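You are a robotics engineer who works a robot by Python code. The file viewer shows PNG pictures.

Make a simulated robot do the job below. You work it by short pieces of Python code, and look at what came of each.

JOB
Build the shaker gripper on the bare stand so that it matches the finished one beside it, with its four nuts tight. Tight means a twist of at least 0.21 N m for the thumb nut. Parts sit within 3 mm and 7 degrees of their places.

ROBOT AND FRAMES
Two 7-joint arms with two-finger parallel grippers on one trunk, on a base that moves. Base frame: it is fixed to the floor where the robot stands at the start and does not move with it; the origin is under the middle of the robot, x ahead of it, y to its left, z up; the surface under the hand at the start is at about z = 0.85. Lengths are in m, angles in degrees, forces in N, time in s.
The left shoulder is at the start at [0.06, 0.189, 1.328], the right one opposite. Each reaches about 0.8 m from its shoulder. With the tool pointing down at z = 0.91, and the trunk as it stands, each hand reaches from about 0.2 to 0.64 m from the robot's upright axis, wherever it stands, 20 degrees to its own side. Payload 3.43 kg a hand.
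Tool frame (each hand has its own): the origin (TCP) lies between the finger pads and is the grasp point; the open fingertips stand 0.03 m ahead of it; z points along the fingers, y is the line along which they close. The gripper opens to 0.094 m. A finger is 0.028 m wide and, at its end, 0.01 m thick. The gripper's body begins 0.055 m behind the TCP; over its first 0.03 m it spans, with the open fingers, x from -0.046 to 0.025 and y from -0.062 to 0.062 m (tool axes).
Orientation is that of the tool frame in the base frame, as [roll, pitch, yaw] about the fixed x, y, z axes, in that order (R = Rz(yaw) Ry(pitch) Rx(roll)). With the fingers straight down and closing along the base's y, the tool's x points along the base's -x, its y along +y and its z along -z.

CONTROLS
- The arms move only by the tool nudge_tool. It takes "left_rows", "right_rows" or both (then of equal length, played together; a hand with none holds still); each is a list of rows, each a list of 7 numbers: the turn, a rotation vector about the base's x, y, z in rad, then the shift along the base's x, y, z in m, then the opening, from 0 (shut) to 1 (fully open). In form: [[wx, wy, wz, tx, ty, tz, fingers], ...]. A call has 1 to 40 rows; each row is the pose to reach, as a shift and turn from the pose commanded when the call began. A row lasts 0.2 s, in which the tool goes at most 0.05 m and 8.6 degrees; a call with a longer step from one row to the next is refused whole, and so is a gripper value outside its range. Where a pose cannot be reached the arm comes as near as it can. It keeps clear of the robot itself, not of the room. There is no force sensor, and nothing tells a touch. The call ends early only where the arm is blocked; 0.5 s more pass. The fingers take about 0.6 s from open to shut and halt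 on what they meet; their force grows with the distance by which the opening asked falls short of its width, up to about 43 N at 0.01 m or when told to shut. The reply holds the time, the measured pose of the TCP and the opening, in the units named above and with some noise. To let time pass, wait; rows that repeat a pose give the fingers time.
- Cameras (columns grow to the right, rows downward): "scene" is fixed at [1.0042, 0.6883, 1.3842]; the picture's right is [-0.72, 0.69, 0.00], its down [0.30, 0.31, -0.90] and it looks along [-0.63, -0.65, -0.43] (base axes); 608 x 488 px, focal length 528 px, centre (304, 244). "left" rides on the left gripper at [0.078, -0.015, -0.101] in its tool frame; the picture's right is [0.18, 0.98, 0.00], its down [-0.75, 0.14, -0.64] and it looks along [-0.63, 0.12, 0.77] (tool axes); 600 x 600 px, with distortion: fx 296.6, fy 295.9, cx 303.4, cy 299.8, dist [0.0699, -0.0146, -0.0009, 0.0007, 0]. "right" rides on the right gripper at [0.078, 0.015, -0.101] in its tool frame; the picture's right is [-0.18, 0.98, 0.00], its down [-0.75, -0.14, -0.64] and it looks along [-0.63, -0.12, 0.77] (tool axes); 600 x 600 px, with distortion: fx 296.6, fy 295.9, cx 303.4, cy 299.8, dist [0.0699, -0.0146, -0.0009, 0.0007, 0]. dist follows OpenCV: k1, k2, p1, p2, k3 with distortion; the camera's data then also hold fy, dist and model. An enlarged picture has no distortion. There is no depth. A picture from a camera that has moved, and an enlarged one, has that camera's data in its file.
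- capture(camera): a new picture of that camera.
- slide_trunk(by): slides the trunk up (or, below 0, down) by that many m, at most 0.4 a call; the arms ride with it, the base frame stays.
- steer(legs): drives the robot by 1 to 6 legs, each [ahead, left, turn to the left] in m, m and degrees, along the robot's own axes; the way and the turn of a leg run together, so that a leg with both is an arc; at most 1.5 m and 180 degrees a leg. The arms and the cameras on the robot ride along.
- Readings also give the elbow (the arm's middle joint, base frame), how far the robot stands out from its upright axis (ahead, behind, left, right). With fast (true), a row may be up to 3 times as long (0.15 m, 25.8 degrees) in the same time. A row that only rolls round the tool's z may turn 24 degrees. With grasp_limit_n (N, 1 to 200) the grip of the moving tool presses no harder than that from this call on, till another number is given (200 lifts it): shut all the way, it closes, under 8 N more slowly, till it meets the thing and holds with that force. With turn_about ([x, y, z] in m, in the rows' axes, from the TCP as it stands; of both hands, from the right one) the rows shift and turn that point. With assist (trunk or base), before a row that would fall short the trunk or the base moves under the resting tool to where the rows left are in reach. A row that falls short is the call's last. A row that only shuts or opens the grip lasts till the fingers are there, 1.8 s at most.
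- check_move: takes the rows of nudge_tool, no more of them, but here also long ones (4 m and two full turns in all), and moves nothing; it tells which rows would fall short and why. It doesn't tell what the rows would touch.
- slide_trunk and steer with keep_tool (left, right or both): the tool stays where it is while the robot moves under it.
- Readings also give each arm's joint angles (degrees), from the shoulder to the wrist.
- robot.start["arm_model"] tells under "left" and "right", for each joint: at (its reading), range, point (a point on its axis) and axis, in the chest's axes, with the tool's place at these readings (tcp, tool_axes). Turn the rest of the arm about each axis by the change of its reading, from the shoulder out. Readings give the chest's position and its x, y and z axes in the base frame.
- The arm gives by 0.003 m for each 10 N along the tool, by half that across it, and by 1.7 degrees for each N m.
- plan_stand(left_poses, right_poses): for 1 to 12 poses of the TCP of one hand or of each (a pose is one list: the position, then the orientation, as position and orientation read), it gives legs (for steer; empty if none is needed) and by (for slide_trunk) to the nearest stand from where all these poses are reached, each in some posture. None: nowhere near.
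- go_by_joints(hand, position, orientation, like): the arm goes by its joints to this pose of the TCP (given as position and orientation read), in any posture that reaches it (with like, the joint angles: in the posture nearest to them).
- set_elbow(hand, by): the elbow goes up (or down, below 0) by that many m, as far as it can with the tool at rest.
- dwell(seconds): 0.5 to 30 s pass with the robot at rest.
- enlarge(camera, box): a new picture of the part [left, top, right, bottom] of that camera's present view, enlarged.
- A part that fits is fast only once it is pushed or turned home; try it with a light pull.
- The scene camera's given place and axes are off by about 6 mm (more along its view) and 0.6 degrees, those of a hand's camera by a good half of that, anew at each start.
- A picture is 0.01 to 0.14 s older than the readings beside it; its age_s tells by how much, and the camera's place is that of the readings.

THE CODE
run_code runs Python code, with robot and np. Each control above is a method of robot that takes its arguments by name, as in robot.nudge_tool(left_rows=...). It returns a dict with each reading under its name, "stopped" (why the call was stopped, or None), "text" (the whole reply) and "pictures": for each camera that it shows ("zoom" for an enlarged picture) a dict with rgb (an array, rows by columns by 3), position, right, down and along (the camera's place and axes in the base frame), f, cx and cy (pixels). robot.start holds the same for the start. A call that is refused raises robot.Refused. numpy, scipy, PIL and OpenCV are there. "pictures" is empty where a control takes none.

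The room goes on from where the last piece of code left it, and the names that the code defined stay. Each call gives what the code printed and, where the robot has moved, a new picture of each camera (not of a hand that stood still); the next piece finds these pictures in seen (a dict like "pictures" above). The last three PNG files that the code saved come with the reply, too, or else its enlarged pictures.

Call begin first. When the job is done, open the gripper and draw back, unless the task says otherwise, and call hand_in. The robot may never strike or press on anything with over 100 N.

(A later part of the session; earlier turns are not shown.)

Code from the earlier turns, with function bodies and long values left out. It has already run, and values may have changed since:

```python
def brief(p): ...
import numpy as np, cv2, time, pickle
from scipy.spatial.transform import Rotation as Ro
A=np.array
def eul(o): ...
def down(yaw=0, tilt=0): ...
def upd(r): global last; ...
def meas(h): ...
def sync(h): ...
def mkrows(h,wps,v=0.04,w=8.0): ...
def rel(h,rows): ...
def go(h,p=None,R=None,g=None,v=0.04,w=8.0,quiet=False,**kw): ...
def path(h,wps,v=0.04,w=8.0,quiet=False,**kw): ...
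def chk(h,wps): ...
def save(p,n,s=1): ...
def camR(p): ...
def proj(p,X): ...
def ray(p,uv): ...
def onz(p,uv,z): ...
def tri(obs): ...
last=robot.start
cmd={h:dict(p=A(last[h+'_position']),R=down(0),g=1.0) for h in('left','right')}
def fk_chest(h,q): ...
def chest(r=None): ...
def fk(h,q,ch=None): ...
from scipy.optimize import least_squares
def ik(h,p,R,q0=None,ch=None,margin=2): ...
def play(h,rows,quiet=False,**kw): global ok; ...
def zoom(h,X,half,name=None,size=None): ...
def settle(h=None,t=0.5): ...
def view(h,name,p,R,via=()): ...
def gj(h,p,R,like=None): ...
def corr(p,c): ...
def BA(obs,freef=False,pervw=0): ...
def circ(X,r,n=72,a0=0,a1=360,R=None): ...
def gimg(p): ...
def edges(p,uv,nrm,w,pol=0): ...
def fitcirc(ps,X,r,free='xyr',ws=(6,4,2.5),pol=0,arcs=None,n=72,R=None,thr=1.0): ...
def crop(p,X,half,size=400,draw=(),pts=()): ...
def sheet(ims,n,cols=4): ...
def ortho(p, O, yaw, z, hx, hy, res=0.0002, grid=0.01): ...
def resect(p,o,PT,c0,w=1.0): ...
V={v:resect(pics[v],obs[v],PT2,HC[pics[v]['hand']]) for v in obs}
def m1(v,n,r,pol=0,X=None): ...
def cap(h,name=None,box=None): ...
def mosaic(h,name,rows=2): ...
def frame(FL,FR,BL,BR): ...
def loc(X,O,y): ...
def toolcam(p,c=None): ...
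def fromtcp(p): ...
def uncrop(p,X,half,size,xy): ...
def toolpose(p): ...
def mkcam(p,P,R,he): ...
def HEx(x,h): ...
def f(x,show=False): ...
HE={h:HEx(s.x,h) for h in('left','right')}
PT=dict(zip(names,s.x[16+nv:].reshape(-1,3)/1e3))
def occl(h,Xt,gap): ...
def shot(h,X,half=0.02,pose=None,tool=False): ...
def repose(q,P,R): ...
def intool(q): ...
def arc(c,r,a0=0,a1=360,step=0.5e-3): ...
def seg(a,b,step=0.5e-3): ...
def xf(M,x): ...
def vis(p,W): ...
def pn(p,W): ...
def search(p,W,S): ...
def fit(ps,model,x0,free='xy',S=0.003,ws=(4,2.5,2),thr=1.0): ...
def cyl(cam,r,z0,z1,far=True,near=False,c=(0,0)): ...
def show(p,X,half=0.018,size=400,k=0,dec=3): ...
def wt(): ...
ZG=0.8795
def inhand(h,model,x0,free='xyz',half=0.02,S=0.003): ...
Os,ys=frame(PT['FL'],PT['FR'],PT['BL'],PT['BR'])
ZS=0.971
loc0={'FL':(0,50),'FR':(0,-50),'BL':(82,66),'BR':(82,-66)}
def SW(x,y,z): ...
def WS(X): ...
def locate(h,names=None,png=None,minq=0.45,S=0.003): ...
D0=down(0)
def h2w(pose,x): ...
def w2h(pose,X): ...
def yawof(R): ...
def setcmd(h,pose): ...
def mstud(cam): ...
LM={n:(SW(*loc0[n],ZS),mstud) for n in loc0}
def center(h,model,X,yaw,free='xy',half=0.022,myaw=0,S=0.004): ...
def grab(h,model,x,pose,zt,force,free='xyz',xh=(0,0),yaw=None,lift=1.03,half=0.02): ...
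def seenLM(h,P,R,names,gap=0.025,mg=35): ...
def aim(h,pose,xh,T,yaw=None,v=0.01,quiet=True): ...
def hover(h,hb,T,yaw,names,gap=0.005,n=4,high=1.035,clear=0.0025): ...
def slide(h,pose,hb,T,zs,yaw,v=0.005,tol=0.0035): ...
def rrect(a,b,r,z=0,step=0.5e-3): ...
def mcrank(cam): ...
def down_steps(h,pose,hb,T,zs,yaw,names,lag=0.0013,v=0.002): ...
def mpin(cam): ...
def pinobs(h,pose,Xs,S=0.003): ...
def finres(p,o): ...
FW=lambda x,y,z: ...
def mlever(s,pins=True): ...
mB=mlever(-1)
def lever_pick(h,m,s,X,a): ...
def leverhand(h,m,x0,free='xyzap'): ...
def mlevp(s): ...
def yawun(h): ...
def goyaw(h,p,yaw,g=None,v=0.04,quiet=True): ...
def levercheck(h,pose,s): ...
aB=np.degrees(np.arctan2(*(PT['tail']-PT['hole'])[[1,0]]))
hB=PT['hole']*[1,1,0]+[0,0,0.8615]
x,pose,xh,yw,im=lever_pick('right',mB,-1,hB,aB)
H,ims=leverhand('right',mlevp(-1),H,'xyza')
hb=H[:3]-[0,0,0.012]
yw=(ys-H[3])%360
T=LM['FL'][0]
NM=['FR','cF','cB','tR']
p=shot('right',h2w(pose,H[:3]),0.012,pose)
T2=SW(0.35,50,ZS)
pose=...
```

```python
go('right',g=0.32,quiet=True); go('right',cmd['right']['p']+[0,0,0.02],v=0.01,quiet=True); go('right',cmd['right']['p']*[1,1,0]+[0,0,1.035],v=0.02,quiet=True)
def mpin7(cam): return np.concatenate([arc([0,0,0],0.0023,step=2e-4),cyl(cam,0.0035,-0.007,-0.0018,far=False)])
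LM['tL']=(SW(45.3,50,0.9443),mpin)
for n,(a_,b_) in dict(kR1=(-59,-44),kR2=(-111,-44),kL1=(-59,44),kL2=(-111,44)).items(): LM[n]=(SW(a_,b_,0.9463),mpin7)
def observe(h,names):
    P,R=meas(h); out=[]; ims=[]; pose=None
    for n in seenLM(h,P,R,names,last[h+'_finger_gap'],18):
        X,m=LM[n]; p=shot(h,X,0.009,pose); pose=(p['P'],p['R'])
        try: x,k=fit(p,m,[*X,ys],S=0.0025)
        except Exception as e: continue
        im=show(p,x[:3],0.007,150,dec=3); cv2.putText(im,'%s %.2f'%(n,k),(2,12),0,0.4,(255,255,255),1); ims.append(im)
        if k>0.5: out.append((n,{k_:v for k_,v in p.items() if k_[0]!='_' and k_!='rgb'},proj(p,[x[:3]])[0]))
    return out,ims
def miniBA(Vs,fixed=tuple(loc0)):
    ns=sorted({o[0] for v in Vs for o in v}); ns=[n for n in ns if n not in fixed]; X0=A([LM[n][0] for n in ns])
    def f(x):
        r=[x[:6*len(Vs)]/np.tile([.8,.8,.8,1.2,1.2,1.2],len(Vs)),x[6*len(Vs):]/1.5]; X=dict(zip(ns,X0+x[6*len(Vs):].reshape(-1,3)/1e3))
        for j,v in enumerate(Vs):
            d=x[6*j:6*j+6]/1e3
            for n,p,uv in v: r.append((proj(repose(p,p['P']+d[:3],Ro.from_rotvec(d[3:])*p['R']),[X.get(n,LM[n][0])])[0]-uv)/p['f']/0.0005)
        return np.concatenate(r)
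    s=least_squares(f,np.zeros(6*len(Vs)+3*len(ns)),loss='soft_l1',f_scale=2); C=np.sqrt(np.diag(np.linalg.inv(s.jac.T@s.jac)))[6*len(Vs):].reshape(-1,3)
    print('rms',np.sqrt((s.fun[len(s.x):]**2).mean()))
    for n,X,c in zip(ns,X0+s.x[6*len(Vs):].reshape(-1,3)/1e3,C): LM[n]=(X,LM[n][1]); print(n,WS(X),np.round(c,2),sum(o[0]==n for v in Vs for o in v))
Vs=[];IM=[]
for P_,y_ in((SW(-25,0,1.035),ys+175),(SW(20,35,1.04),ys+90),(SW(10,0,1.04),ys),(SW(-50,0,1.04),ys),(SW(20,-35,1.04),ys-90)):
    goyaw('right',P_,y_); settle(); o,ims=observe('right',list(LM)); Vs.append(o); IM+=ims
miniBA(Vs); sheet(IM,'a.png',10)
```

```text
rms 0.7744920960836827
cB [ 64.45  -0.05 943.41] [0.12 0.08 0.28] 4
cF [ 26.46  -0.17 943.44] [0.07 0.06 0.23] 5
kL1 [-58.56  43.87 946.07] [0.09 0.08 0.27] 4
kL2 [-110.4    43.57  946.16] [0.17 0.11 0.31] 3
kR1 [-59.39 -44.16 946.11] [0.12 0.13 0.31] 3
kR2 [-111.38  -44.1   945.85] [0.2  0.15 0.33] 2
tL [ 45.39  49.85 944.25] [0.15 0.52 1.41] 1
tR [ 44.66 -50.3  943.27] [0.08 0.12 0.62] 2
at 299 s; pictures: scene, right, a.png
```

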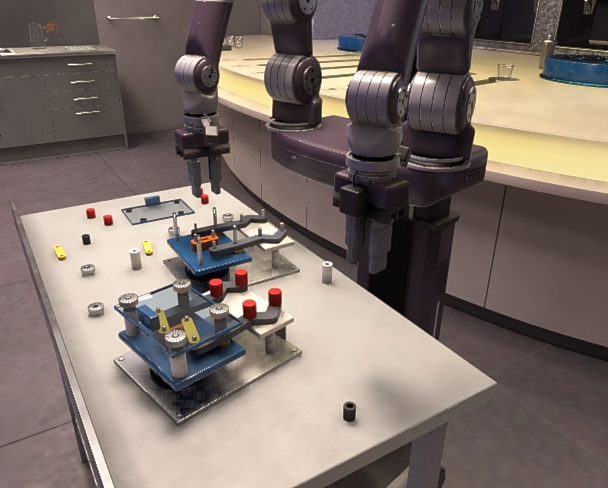

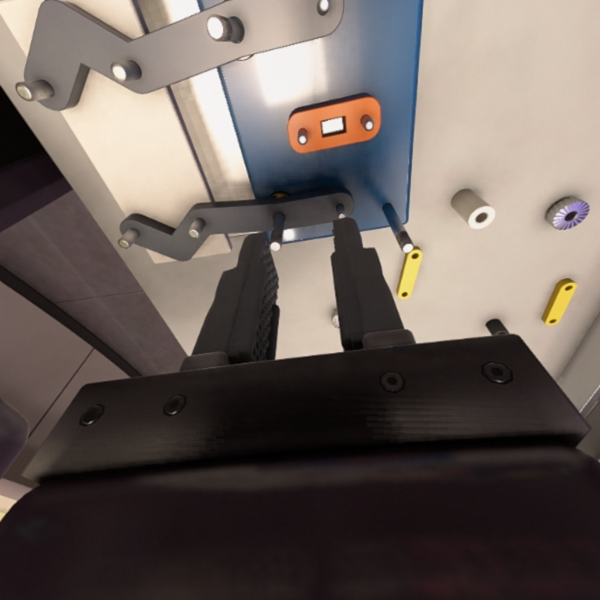

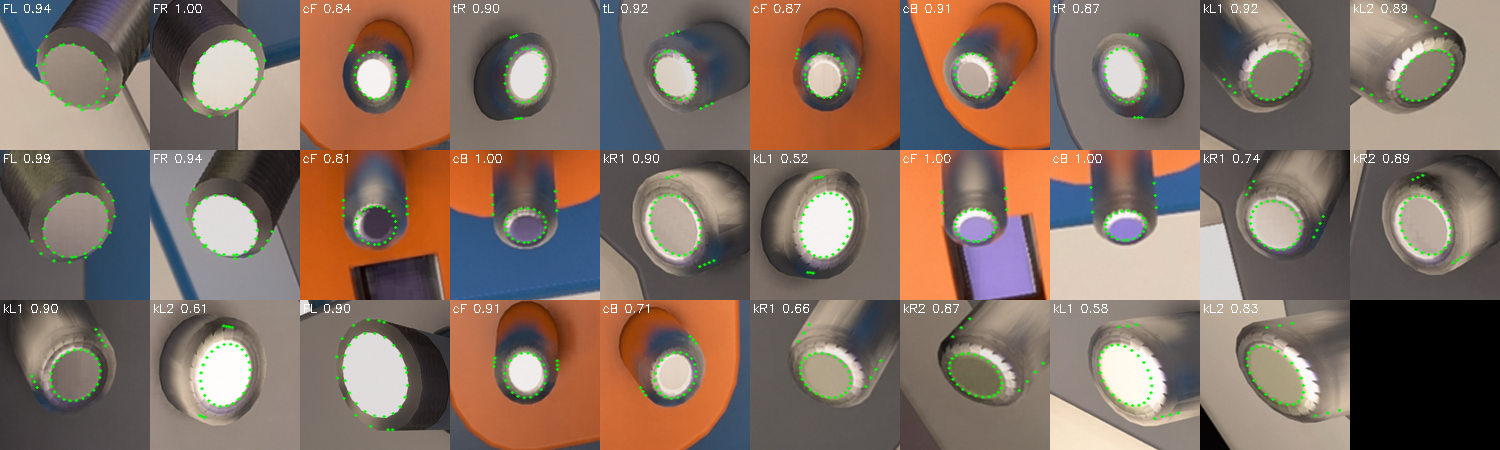

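```python
def mpin(cam): return np.concatenate([arc([0,0,0],0.0016,step=1.5e-4),cyl(cam,0.003,-0.006,-0.002,far=False)])
def mpin7(cam): return np.concatenate([arc([0,0,0],0.0025,step=2e-4),cyl(cam,0.004,-0.007,-0.002,far=False)])
for n in('cF','cB','tR','tL'): LM[n]=(LM[n][0]*[1,1,0]+[0,0,0.9437],mpin)
for n in('kR1','kR2','kL1','kL2'): LM[n]=(LM[n][0],mpin7)
LL=0.02675
mlink=np.concatenate([arc([s*LL,0,0],0.0037,step=2e-4) for s in(-1,1)]+[arc([LL,0,0],0.0078,-90,90),arc([-LL,0,0],0.0078,90,270),seg([-LL,.0078,0],[LL,.0078,0],1e-3),seg([-LL,-.0078,0],[LL,-.0078,0],1e-3)])
X=(PT['l1a']+PT['l1b'])/2*[1,1,0]+[0,0,0.858]; a_=np.degrees(np.arctan2(*(PT['l1a']-PT['l1b'])[[1,0]])); print(X,a_)
goyaw('right',[X[0],X[1],1.04],a_,g=0.36); go('right',[X[0],X[1],ZG+0.022]); settle()
x,pose,im=center('right',mlink,X,0,'xyza',0.04,a_)
p=shot('right',X,0.04,pose); save(np.hstack([cv2.resize(im,(700,700)),ortho(p,x[:2],x[3],x[2],(-0.035,0.035),(-0.015,0.015),0.0001,0.005)[:700]]),'a.png')
```

```text
[ 0.5012 -0.3244  0.858 ] 68.02201560599134
right t 306.2 p [ 0.501  -0.3241  0.901 ] err mm [-0.2  0.3 -0.5] rot [-0.  -0.   0.3] gap 0.0341
 part [ 0.501  -0.3247  0.8586 68.0043] 1.0 in hand frame [ -1.1   0.9 -41.8]
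at 307 s; pictures: scene, right, a.png
```

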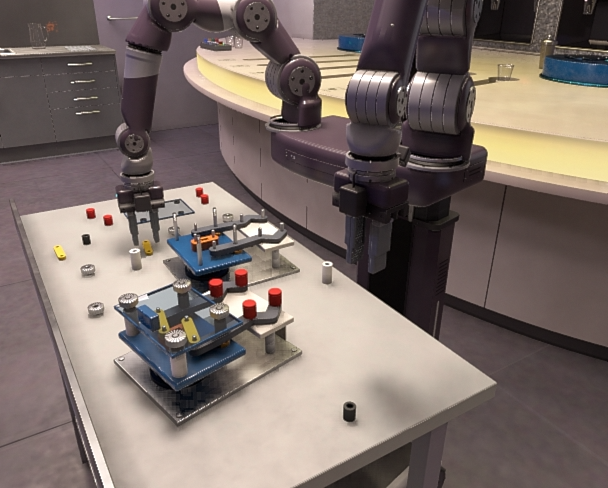

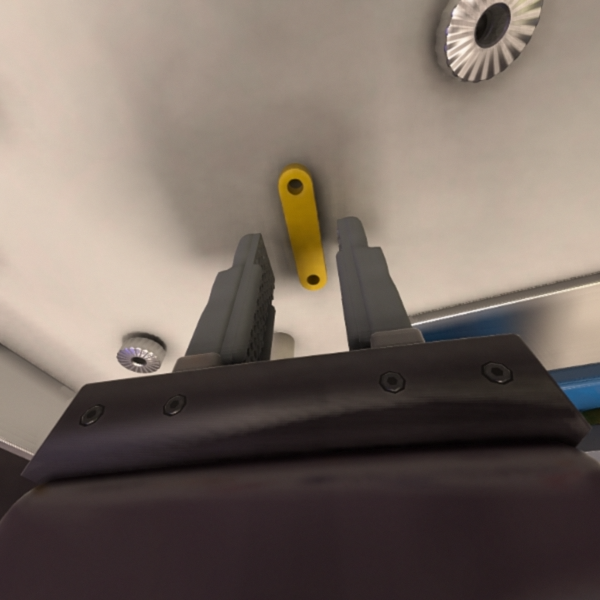

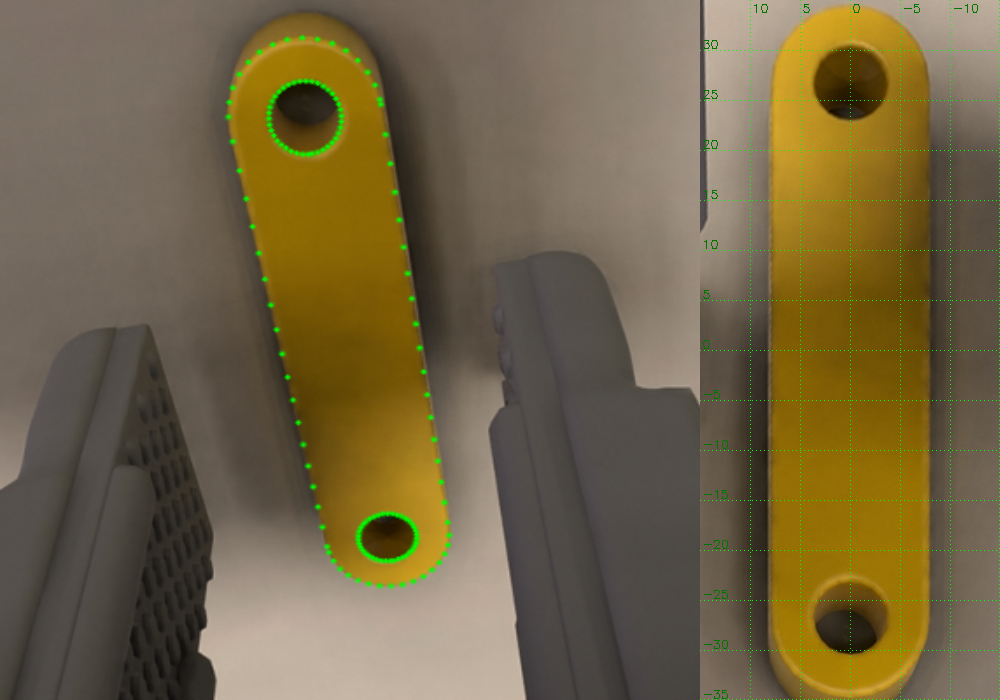

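```python
H,ims=grab('right',mlink,x,pose,-0.0228,30,'xyza',yaw=x[3],half=0.04)
def linktarget(a,b):
    Pa,Pb=LM[a][0],LM[b][0]; d=Pb-Pa; print('pin distance',np.linalg.norm(d)); return (Pa+Pb)/2,np.degrees(np.arctan2(d[1],d[0]))
T,al=linktarget('tR','cB'); yw=al-H[3]; hb=H[:3]-[0,0,0.008]
NM=[n for n in seenLM('right',T-hb+[0,0,0.003],down(yw),LM,0.016) if n not in('tR','cB')]; print(NM)
pose=hover('right',hb,T,yw,NM); print(yawof(pose[1])+H[3]-al)
Xh=h2w(pose,H[:3]+[-LL,0,0]); p=shot('right',Xh,0.012,pose); ims.append(crop(p,Xh,0.01,400,[arc(LM['tR'][0],0.0016,step=3e-4)[:,:3],arc(LM['tR'][0]-[0,0,0.002],0.003)[:,:3]]))
sheet([cv2.resize(i,(300,300)) for i in ims+locate.ims],'a.png',4)
```

```text
part [ 0.5014 -0.3256  0.8582 67.9999] 1.0 in hand frame [  0.3   0.6 -27.2]
 settled [ 0.501  -0.3257  0.8813] err [-0.4 -0.1  0.3] rot [0.1 0.2 0.1] gap 0.015
 settled [ 0.5013 -0.3239  1.0305] err [-0.1  1.7  0.5] rot [0.1 0.2 0.1] gap 0.015
 in hand [ -0.27   0.   -22.72] [-0.09  0.    0.  ] 0.9
pin distance 0.05401398285617065
['FR', 'BR']
 locate ['FR', 'BR'] corr [-1.1  1.3 -0.3  0.1  0.1 -0.3] res 0.2 sd [0.05 0.06 0.13] true-cmd [-1.3  1.3 -0.3] [0.31 0.07 0.15]
  at [ 52.97 -24.06 951.39]
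 locate ['FR', 'BR'] corr [-0.8  1.  -0.3  0.2  0.3 -0.9] res 0.5 sd [0.05 0.06 0.13] true-cmd [-0.  -0.1  0.4] [-0.07 -0.23 -0.32]
  at [ 54.66 -25.27 946.55]
-0.31769984584184385
at 317 s; pictures: scene, right, a.png
```

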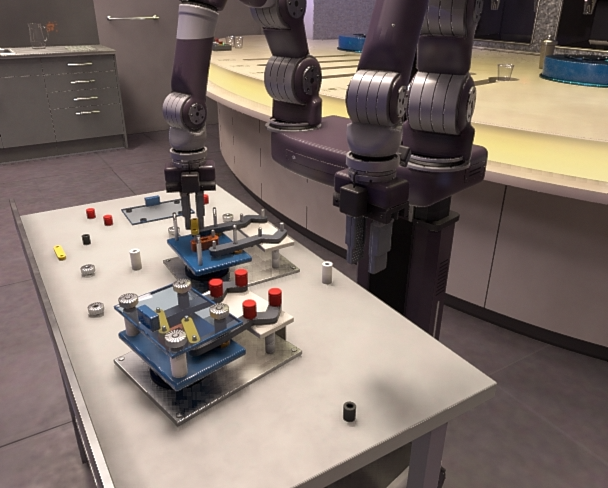

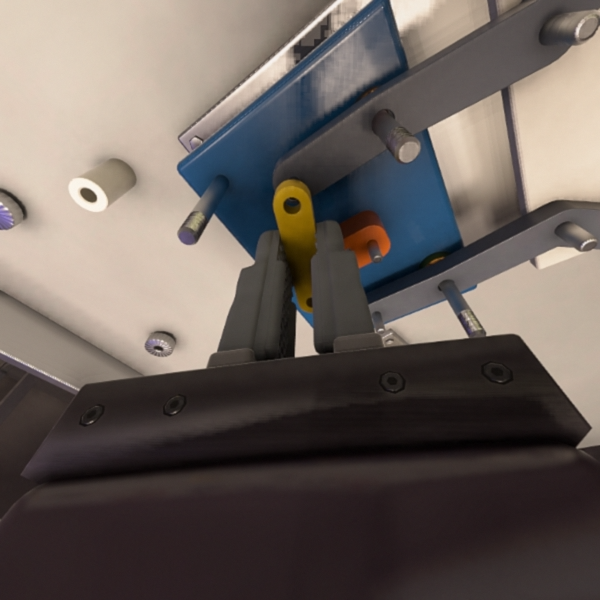

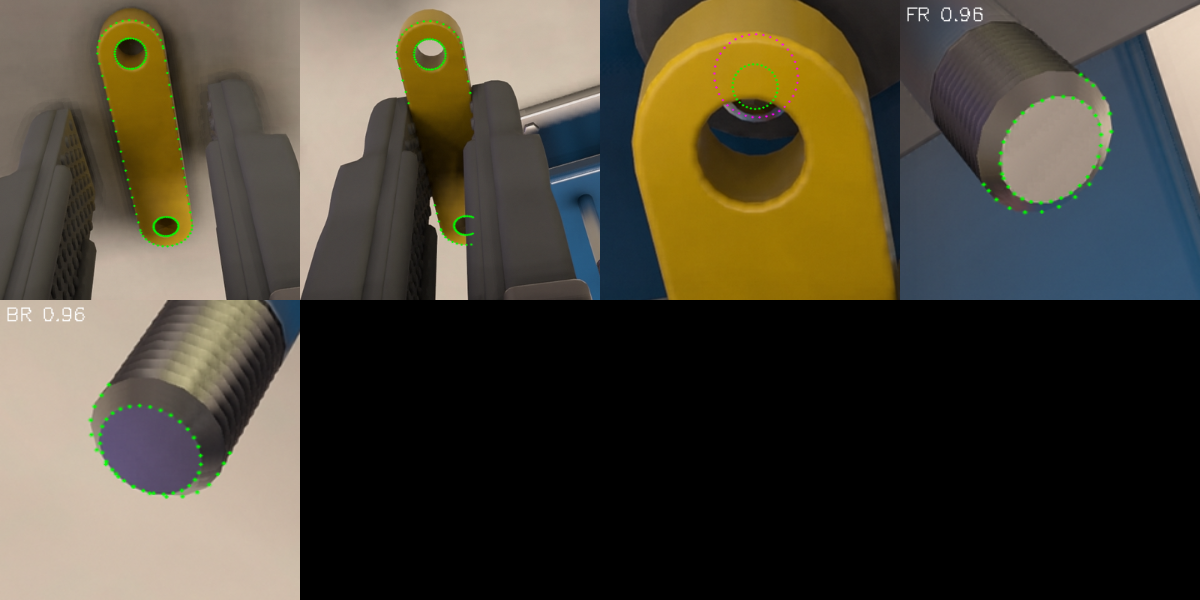

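```python
pose=down_steps('right',pose,hb,T,[0.9438,0.9405,0.935,0.930,0.9275],yw,NM)
x,q=inhand('right',mlink,H,'xyza',0.04); save(show(q,x[:3],0.04,600),'a.png')
```

```text
locate ['FR', 'BR'] corr [-0.3  1.7 -0.8  0.2  0.2 -0.7] res 0.4 sd [0.05 0.05 0.12] true-cmd [ 0.5  1.  -0.2] [-0.49  0.23  0.18]
  want z 943.8 at [ 54.75 -24.4  943.59]
 locate ['FR', 'BR'] corr [-0.9  0.8 -0.6  0.1  0.  -0.1] res 0.1 sd [0.05 0.05 0.11] true-cmd [ 0.2 -1.3 -1. ] [0.54 0.05 0.13]
  want z 940.5 at [ 54.95 -26.14 939.54]
 locate ['FR', 'BR'] corr [-0.9  1.6 -1.2  0.1  0.2 -0.5] res 0.3 sd [0.05 0.05 0.11] true-cmd [-0.6 -0.4  1. ] [-0.2   0.05 -0.39]
  want z 935.0 at [ 54.08 -25.76 936.05]
 locate ['FR', 'BR'] corr [-0.3  1.5 -0.6  0.1  0.3 -0.7] res 0.3 sd [0.04 0.05 0.1 ] true-cmd [ 0.  -0.   0.1] [-0.21  0.03  0.11]
  want z 930.0 at [ 54.6  -25.31 930.09]
 locate ['FR', 'BR'] corr [-0.6  1.5 -1.   0.1  0.1 -0.3] res 0.2 sd [0.04 0.05 0.1 ] true-cmd [-0.3  0.   1.8] [0.15 0.05 0.12]
  want z 927.5 at [ 54.23 -25.14 929.27]
held up
 in hand [ -0.15  -0.02 -22.87] [0.09 0.   0.  ] 0.82
at 325 s; pictures: scene, right, a.png
```

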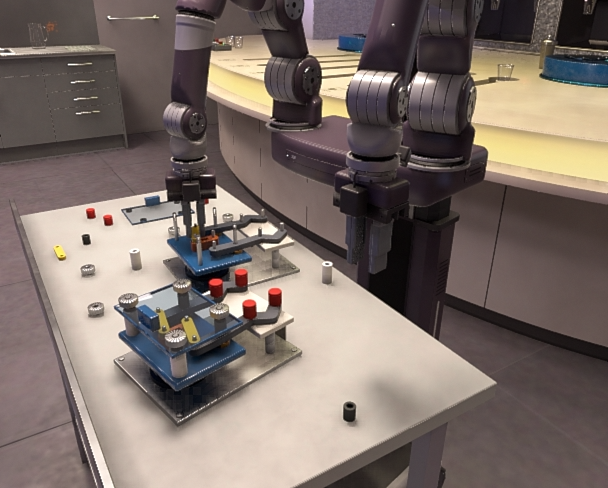

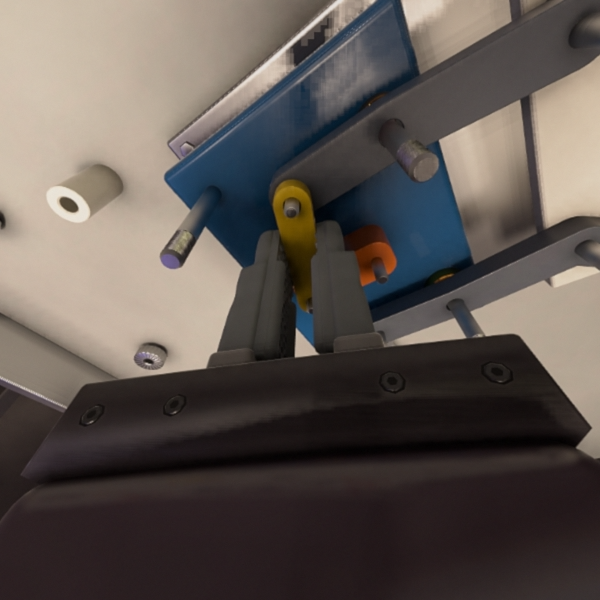

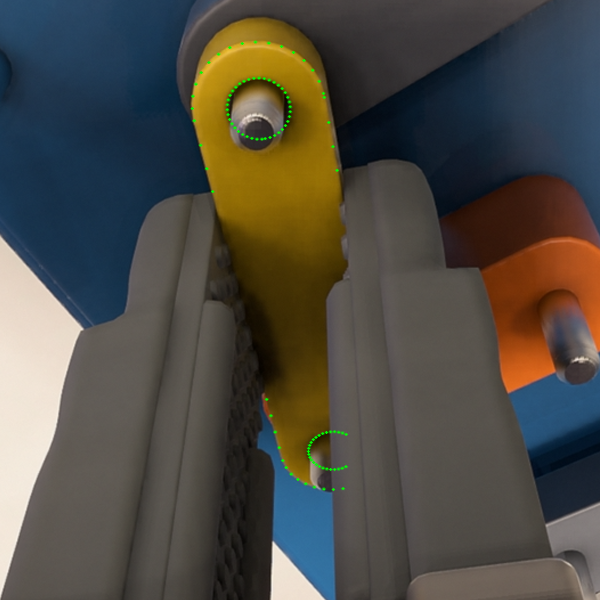

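```python
def aim(h,pose,xh,T,yaw=None,v=0.01,quiet=True,rtol=0.3):
    yaw=yawof(pose[1]) if yaw is None else yaw
    R=down(yaw); setcmd(h,pose)
    if np.degrees((R*pose[1].inv()).magnitude())<rtol: R=pose[1]
    return go(h,A(T)-(R*D0.inv()).apply(xh),R,v=v,quiet=quiet)
def down_steps(h,pose,hb,T,zs,yaw,names,lag=0.0013,v=0.002):
    for z in zs:
        aim(h,pose,hb,[T[0],T[1],z],yaw,v=v,rtol=0.8); settle(); pose=locate(h,names,minq=0.35); b=h2w(pose,hb); print('  want z',round(z*1e3,1),'at',WS(b))
        if b[2]-z>lag: print('held up'); break
    return pose
def release(h,g,z=1.04,up=0.001):
    go(h,cmd[h]['p']+[0,0,up],quiet=True); go(h,g=g,quiet=True); go(h,cmd[h]['p']+[0,0,0.025],v=0.0125,quiet=True); go(h,cmd[h]['p']*[1,1,0]+[0,0,z],v=0.03,quiet=True)
release('right',0.245)
a2=onz(V['R4m'],(1481,42),0.858); b2=onz(V['R4m'],(1589,191),0.858); X=(a2+b2)/2; a_=np.degrees(np.arctan2(*(a2-b2)[[1,0]])); print(X,a_,np.linalg.norm(a2-b2))
goyaw('right',[X[0]-0.03,X[1]+0.02,1.02],a_,g=0.36)
print(chk('right',[([X[0],X[1],0.96],None,None),([X[0],X[1],ZG],None,None)]))
```

```text
[ 0.6553 -0.4368  0.858 ] 79.7347376156057 0.05284430826103488
every row is in reach
at 329 s; pictures: scene, right
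```

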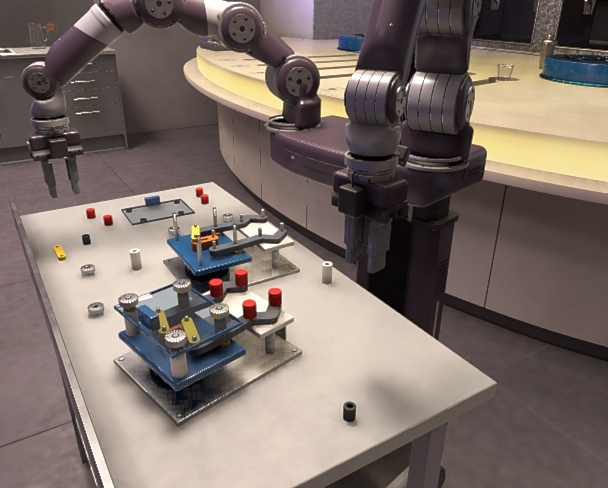

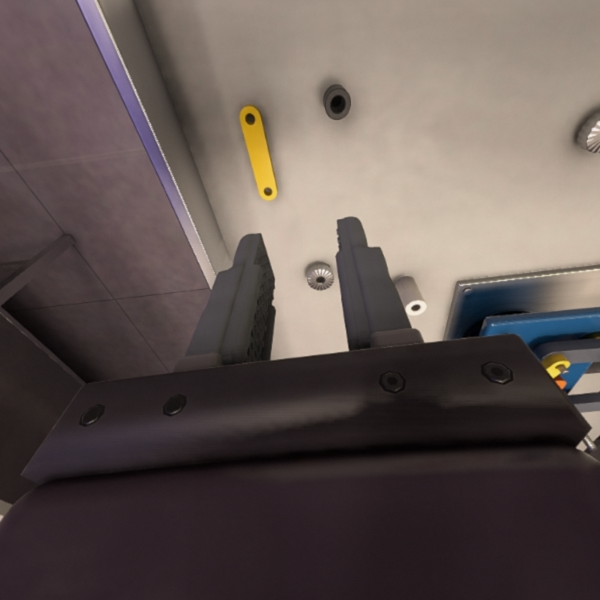

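```python
p=cap('right'); q=mkcam(p,*toolpose(p),HE['right']); z=shot('right',[0.72,-0.43,0.87],0.07); save(z,'a.png')
A0,A1=onz(q,(146,20),0.85),onz(q,(226,255),0.85); d=(A1-A0)/np.linalg.norm(A1-A0); nrm=A([d[1],-d[0],0]); print(A0,A1,'dist link',np.dot(A0-X,nrm),'nut1',np.dot(A0-PT['nut1'],nrm))
for uv in((105,10),(214,280),(84,10)):
    r_=ray(q,uv); t=np.dot(A0-q['position'],nrm)/np.dot(r_,nrm); print(q['position']+t*r_)
```

```text
[ 0.6904 -0.5326  0.85  ] [ 0.7327 -0.3647  0.85  ] dist link 0.05748206230196684 nut1 0.0813903672583274
[ 0.69   -0.5344  0.9005]
[ 0.7317 -0.3685  0.899 ]
[ 0.6903 -0.5334  0.9211]
at 329 s; pictures: a.png
```

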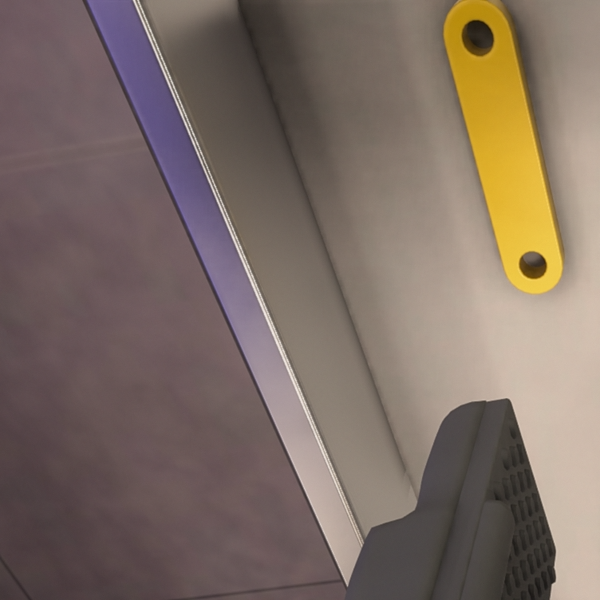

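```python
go('right',[X[0],X[1],0.96],quiet=True); go('right',[X[0],X[1],ZG+0.022]); settle()
x,pose,im=center('right',mlink,X,0,'xyza',0.04,a_)
H,ims=grab('right',mlink,x,pose,-0.0228,30,'xyza',yaw=x[3],half=0.04,lift=0.96)
goyaw('right',[X[0]-0.04,X[1]+0.03,1.035],70)
T,al=linktarget('cF','tL'); hb=H[:3]-[0,0,0.008]
for yw in(al-H[3],al-H[3]-180): print(yw,seenLM('right',T-hb+[0,0,0.003],down(yw),LM,0.016,25),seenLM('right',T-hb-[0,0,0.015],down(yw),LM,0.016,25))
sheet(ims,'a.png')
```

```text
right t 331.2 p [ 0.6564 -0.4377  0.9019] err mm [ 1.1 -0.9  0.4] rot [0.3 0.  0.4] gap 0.0339
 part [ 0.6558 -0.4383  0.8577 78.5065] 1.0 in hand frame [ -0.7   1.1 -43.8]
 part [ 0.6558 -0.438   0.8579 78.4662] 1.0 in hand frame [ -0.5  -0.1 -26.2]
 settled [ 0.656  -0.4373  0.8811] err [0.2 0.7 0.4] rot [-0.   0.4 -0. ] gap 0.0149
 settled [ 0.6555 -0.4379  0.9605] err [-0.3  0.1  0.5] rot [-0.   0.4 -0. ] gap 0.0149
 in hand [ -0.65   0.01 -21.72] [0.01 0.   0.  ] 0.91
pin distance 0.053489547438090534
56.63849195404947 ['FL', 'cF', 'cB', 'tR', 'kL1'] ['FL', 'cF', 'tR', 'kR2', 'kL1']
-123.36150804595053 ['FL', 'BL', 'tL', 'kL1', 'kL2'] ['FL', 'BL', 'tL', 'kL1', 'kL2']
at 339 s; pictures: scene, right, a.png
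```

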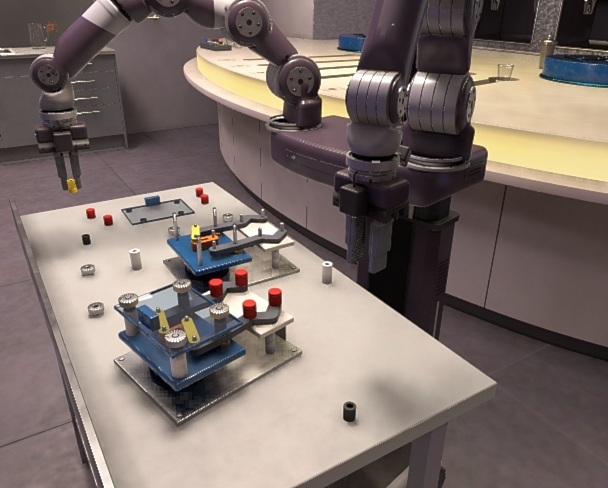

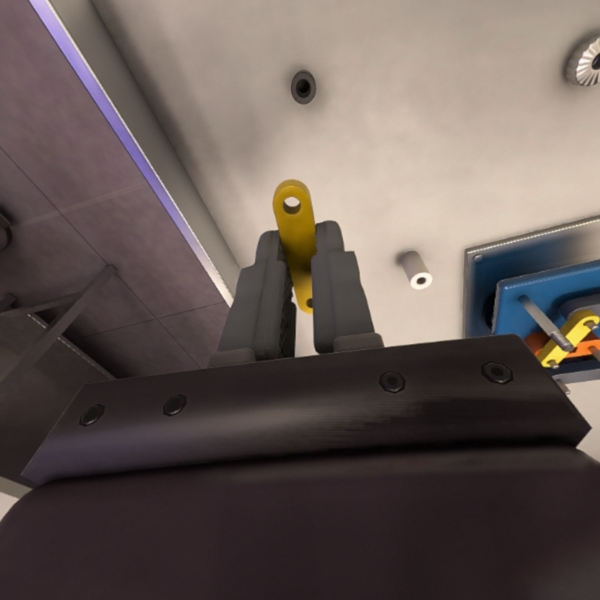

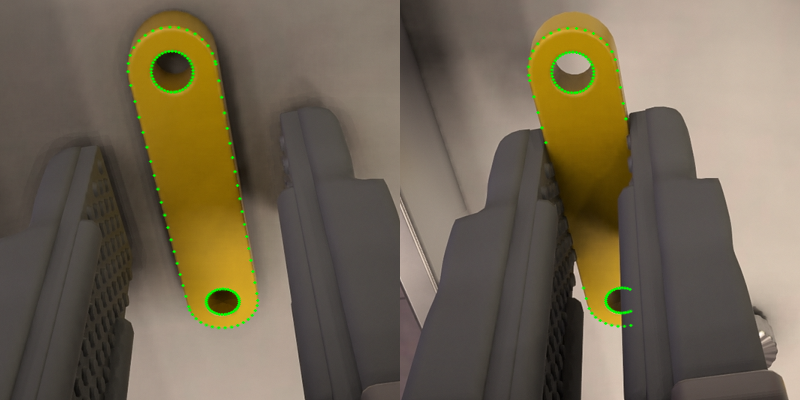

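```python
Vs=[];IM=[]
for P_,y_ in((SW(45,25,1.035),ys+10),(SW(15,10,1.035),ys-80)):
    goyaw('right',P_,y_); settle(); o,ims=observe('right',['FL','FR','BL','BR','cF','cB','tL','tR','kL1']); Vs.append(o); IM+=ims
miniBA(Vs)
for n in('cF','cB','tR','tL'): print(n,WS(LM[n][0]))
T,al=linktarget('cF','tL'); T[2]=0.9437; yw=al-H[3]-180; NM=['FL','BL','kL1']
pose=hover('right',hb,T,yw,NM); print(yawof(pose[1])+H[3]-al)
Xh=h2w(pose,H[:3]+[-LL,0,0]); p=shot('right',Xh,0.012,pose); save(crop(p,Xh,0.01,400,[arc(LM['tL'][0],0.0016,step=3e-4)[:,:3],arc(LM['tL'][0]-[0,0,0.002],0.003)[:,:3]]),'b.png')
sheet(IM,'a.png',8)
```

```text
rms 0.3573458561055622
cB [ 64.41  -0.36 943.83] [0.25 0.69 1.33] 1
cF [ 26.62   0.05 943.72] [0.41 0.31 1.42] 1
kL1 [-58.13  44.07 945.87] [0.6  0.23 1.38] 1
tL [ 45.38  50.35 943.71] [0.12 0.1  0.41] 2
tR [ 44.91 -50.11 943.73] [0.42 0.64 1.3 ] 1
cF [ 26.62   0.05 943.72]
cB [ 64.41  -0.36 943.83]
tR [ 44.91 -50.11 943.73]
tL [ 45.38  50.35 943.71]
pin distance 0.05368300948624996
 locate ['FL', 'BL', 'kL1'] corr [-0.8  0.1 -1.  -0.3 -2.7  0.3] res 2.8 sd [0.05 0.06 0.18] true-cmd [-2.1  0.8 -1.3] [-0.17 -0.21  0.37]
  at [ 33.9   25.42 950.44]
 locate ['FL', 'BL', 'kL1'] corr [-0.5 -0.4 -1.2 -0.2 -2.9 -0.2] res 3.2 sd [0.05 0.06 0.17] true-cmd [ 0.2  0.5 -0.3] [-0.19 -0.22 -0.11]
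  at [ 36.27  25.63 945.87]
 locate ['FL', 'BL', 'kL1'] corr [-0.9  0.4 -1.5 -0.2 -2.6 -0.5] res 3.0 sd [0.05 0.06 0.16] true-cmd [-0.5  0.1  1. ] [ 0.15  0.18 -0.07]
  at [ 35.37  25.19 947.17]
 locate ['FL', 'BL', 'kL1'] corr [-1.1  0.1 -1.2 -0.2 -2.8 -0.5] res 3.2 sd [0.05 0.06 0.17] true-cmd [-0.3 -0.3 -0.1] [-0.06  0.03 -0.02]
  at [ 35.72  24.82 946.05]
 locate ['FL', 'BL', 'kL1'] corr [-0.7 -0.  -1.8 -0.  -2.3 -1.2] res 2.9 sd [0.05 0.05 0.15] true-cmd [ 0.2 -0.8 -0.7] [0.02 0.02 0.02]
  at [ 36.34  24.41 945.53]
-180.06874238389506
at 354 s; pictures: scene, right, b.png, a.png
```

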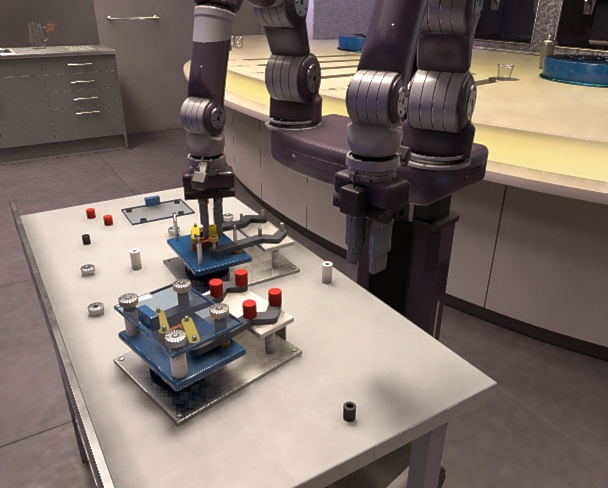

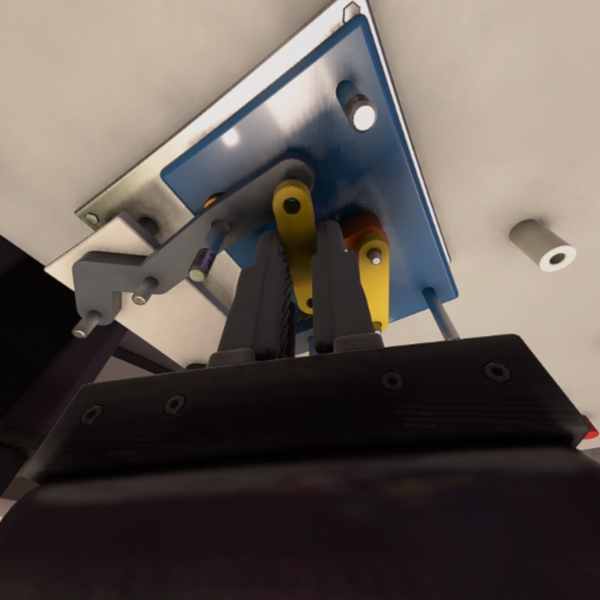

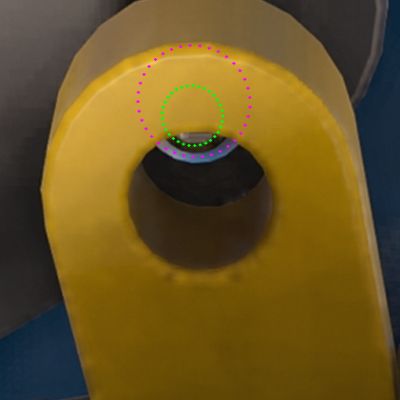

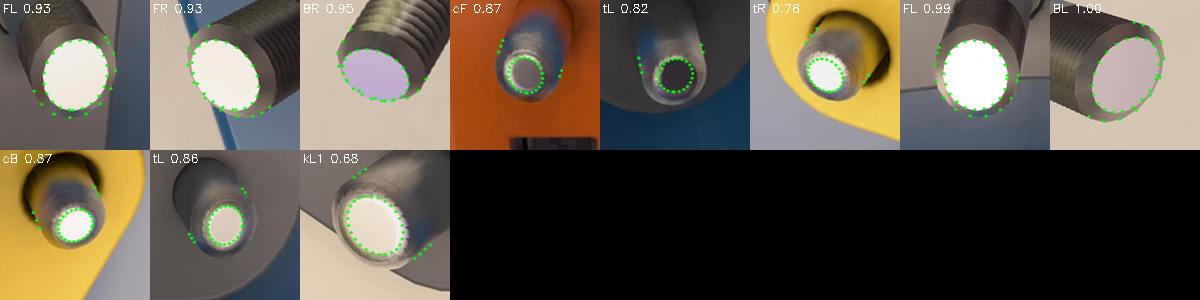

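```python
NM=['FL','BL']; LM['kL1']=(SW(-58.56,43.87,0.9461),mpin7)
pose=locate('right',NM); print(WS(h2w(pose,hb)))
pose=down_steps('right',pose,hb,T,[0.9452,0.9435,0.9405,0.935,0.930,0.928],yw,NM)
x,q=inhand('right',mlink,H,'xyza',0.04); save(show(q,x[:3],0.04,500),'a.png')
```

```text
locate ['FL', 'BL'] corr [-0.7 -0.  -1.7 -0.1 -0.3 -0.9] res 0.6 sd [0.05 0.05 0.14] true-cmd [ 0.2 -0.9 -0.5] [0.02 0.14 0.04]
[ 36.3   24.39 945.65]
 locate ['FL', 'BL'] corr [-0.5  0.8 -0.7 -0.  -0.3 -1. ] res 0.5 sd [0.05 0.05 0.14] true-cmd [ 0.3  0.3 -0.2] [-0.02 -0.01 -0.02]
  want z 945.2 at [ 36.25  25.56 945.03]
 locate ['FL', 'BL'] corr [-0.4  0.  -1.9 -0.1 -0.2 -0.7] res 0.5 sd [0.05 0.05 0.14] true-cmd [-0.   0.6  0.3] [0.03 0.03 0.01]
  want z 943.5 at [ 35.84  25.8  943.76]
 locate ['FL', 'BL'] corr [-0.2 -0.4 -0.7 -0.1 -0.3 -1.1] res 0.5 sd [0.05 0.05 0.13] true-cmd [0.5 0.1 0.2] [-0.04  0.03 -0.04]
  want z 940.5 at [ 36.44  25.4  940.74]
 locate ['FL', 'BL'] corr [-0.1  0.3 -1.2 -0.1 -0.2 -0.6] res 0.4 sd [0.05 0.05 0.12] true-cmd [-0.4  0.1  0.4] [ 0.03 -0.02  0.01]
  want z 935.0 at [ 35.56  25.23 935.42]
 locate ['FL', 'BL'] corr [-0.4  0.1 -0.5 -0.  -0.3 -0.8] res 0.4 sd [0.05 0.05 0.11] true-cmd [-0.3  0.1 -0.1] [ 0.01 -0.07  0.01]
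  want z 930.0 at [ 35.74  25.26 929.94]
 locate ['FL', 'BL'] corr [-0.6  0.  -1.2 -0.1 -0.2 -0.5] res 0.3 sd [0.05 0.05 0.11] true-cmd [-0.1 -0.1  1.2] [-0.    0.04 -0.01]
  want z 928.0 at [ 35.94  25.12 929.17]
 in hand [ -0.67  -0.06 -21.54] [0.05 0.   0.  ] 0.82
at 361 s; pictures: scene, right, a.png
```

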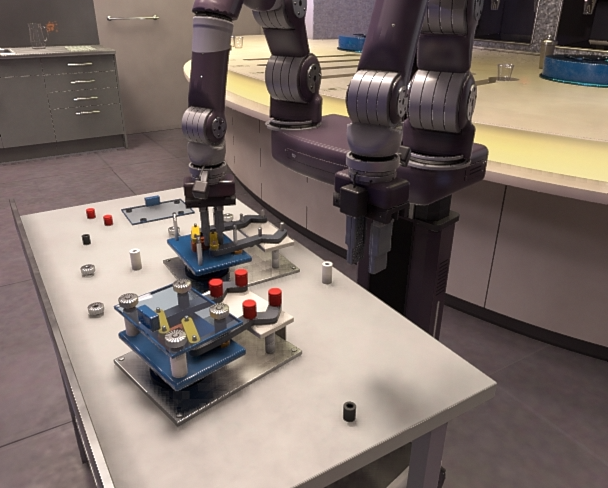

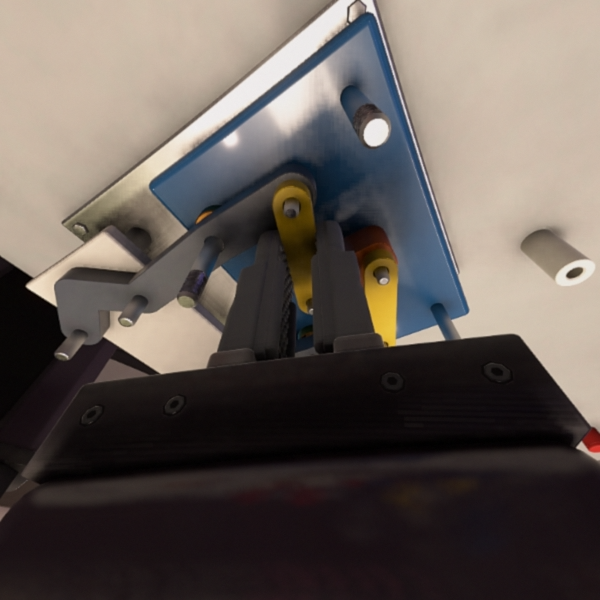

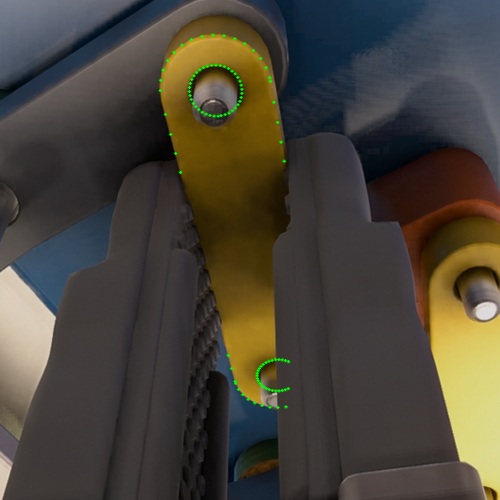

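```python
release('right',0.245)
p=shot('right',SW(45,0,0.935),0.07); ims=[crop(p,SW(45,0,0.935),0.07,500)]
X=onz(V['R4m'],(1423,375),0.871); print(X)
goyaw('right',[X[0],X[1],1.04],-60,g=0.36); go('right',[X[0],X[1],ZG+0.035]); settle()
p=shot('right',X-[0,0,0.008],0.024); pose=(p['P'],p['R'])
c,r_,k=fitcirc(p,X,0.0085,ws=(30,15,6,3)); print(c,r_,k)
for r0 in(0.0053,0.0046): print(fitcirc(p,c,r0,ws=(4,3)))
ims.append(crop(p,c-[0,0,0.008],0.022,500,[arc(c,r_)[::2,:3],arc(c*[1,1,0]+[0,0,0.850],0.009)[::2,:3]])); sheet(ims,'a.png')
```

```text
[ 0.5879 -0.4504  0.871 ]
right t 367.4 p [ 0.5872 -0.452   0.9166] err mm [-0.7 -1.6  2.1] rot [0.2 0.4 0. ] gap 0.034
[ 0.5861 -0.4498  0.871 ] 0.008898565426786503 0.99
(array([ 0.5862, -0.4501,  0.871 ]), 0.005345531002528972, 1.0)
(array([ 0.5861, -0.4497,  0.871 ]), 0.004523904955978698, 1.0)
at 368 s; pictures: scene, right, a.png
```

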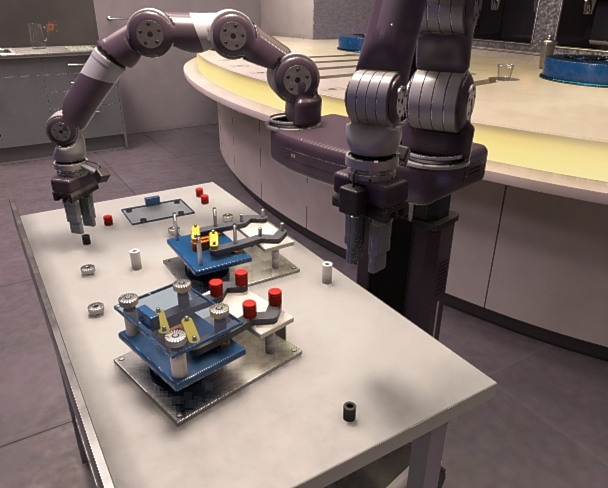

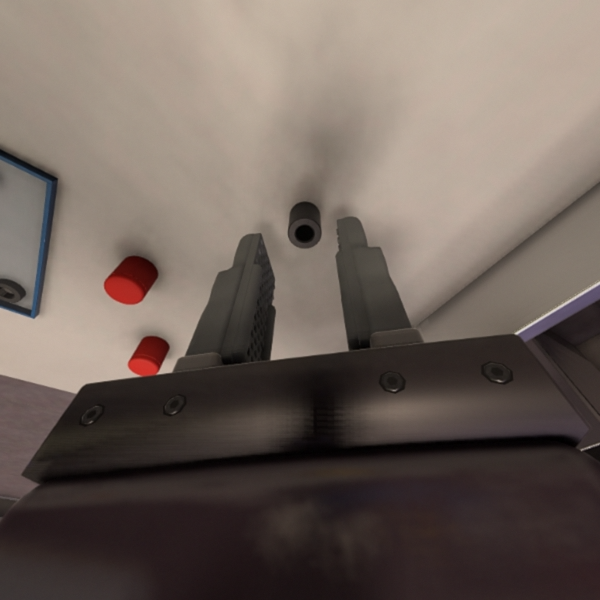

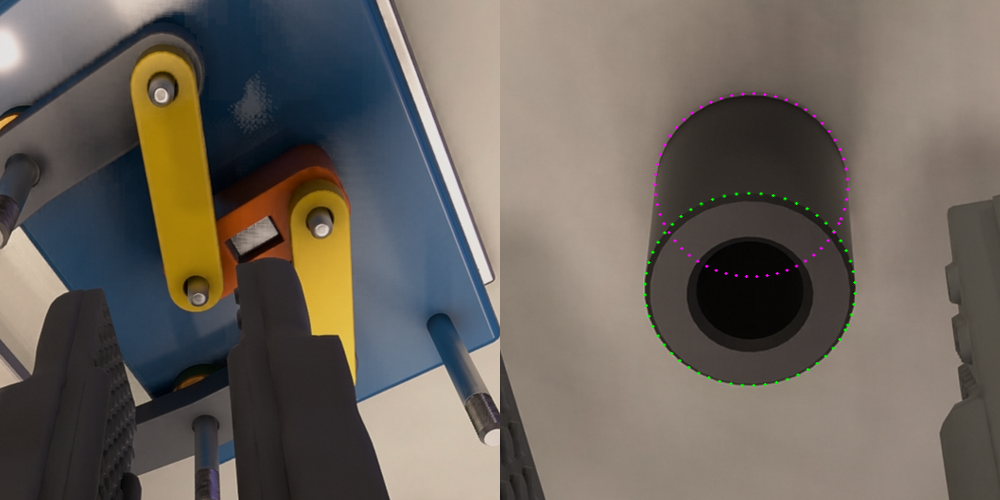

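```python
def mtube(ro,hh):
    return lambda cam: np.concatenate([arc([0,0,0],ro-0.0005),arc([0,0,0],0.0053),cyl(cam,ro,-hh+0.001,-0.0005,far=False)])
mbs=mtube(0.009,0.022)
x,pose,im=center('right',mbs,c*[1,1,0]+[0,0,0.872],0,'xyz',0.024)
H,ims=grab('right',mbs,x,pose,-0.0100,25,'xyz',half=0.024)
hb=H[:3]-[0,0,0.022]; T=LM['FR'][0]; yw=ys-135; NM=['FL','BR']
pose=hover('right',hb,T,yw,NM); sheet([cv2.resize(i,(300,300)) for i in ims+locate.ims],'a.png',4)
```

```text
part [ 0.5863 -0.4502  0.8708  0.    ] 0.93 in hand frame [ -2.1   0.7 -45. ]
 part [ 0.5876 -0.45    0.872   0.    ] 0.93 in hand frame [ -0.5  -0.2 -11.4]
 settled [ 0.5879 -0.4492  0.8814] err [ 0.3  0.8 -0.6] rot [-0.1  0.3  0. ] gap 0.0169
 settled [ 0.5872 -0.4488  1.0293] err [-0.4  1.2 -0.7] rot [-0.1  0.3  0. ] gap 0.0168
 in hand [ 0.32 -0.02 -9.4 ] [60.04  0.    0.  ] 0.83
 locate ['FL', 'BR'] corr [-1.   0.5 -1.3  0.   0.2  0.3] res 0.2 sd [0.07 0.09 0.12] true-cmd [-0.9  0.6 -1.6] [-0.06  0.2  -0.12]
  at [ -1.08 -49.63 977.4 ]
 locate ['FL', 'BR'] corr [-0.6 -0.2 -0.9 -0.1  0.1  0.3] res 0.1 sd [0.06 0.09 0.12] true-cmd [-0.   0.9  0.1] [ 0.01 -0.02  0.  ]
  at [ -0.19 -49.16 973.62]
 locate ['FL', 'BR'] corr [-0.4  0.3 -0.8 -0.   0.1  0.1] res 0.1 sd [0.06 0.09 0.12] true-cmd [0.5 0.4 0.4] [ 0.   -0.   -0.01]
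  at [  0.35 -49.49 973.93]
 locate ['FL', 'BR'] corr [-0.2  0.3 -1.5 -0.1  0.1 -0.1] res 0.1 sd [0.06 0.09 0.12] true-cmd [-0.6 -0.1 -0.2] [0.   0.04 0.  ]
  at [ -0.6  -50.21 973.28]
 locate ['FL', 'BR'] corr [-0.5  0.5 -1.1 -0.   0.1 -0.1] res 0.1 sd [0.06 0.09 0.12] true-cmd [0.4 0.2 0.1] [0.02 0.06 0.  ]
  at [  0.35 -49.75 973.63]
at 383 s; pictures: scene, right, a.png
```

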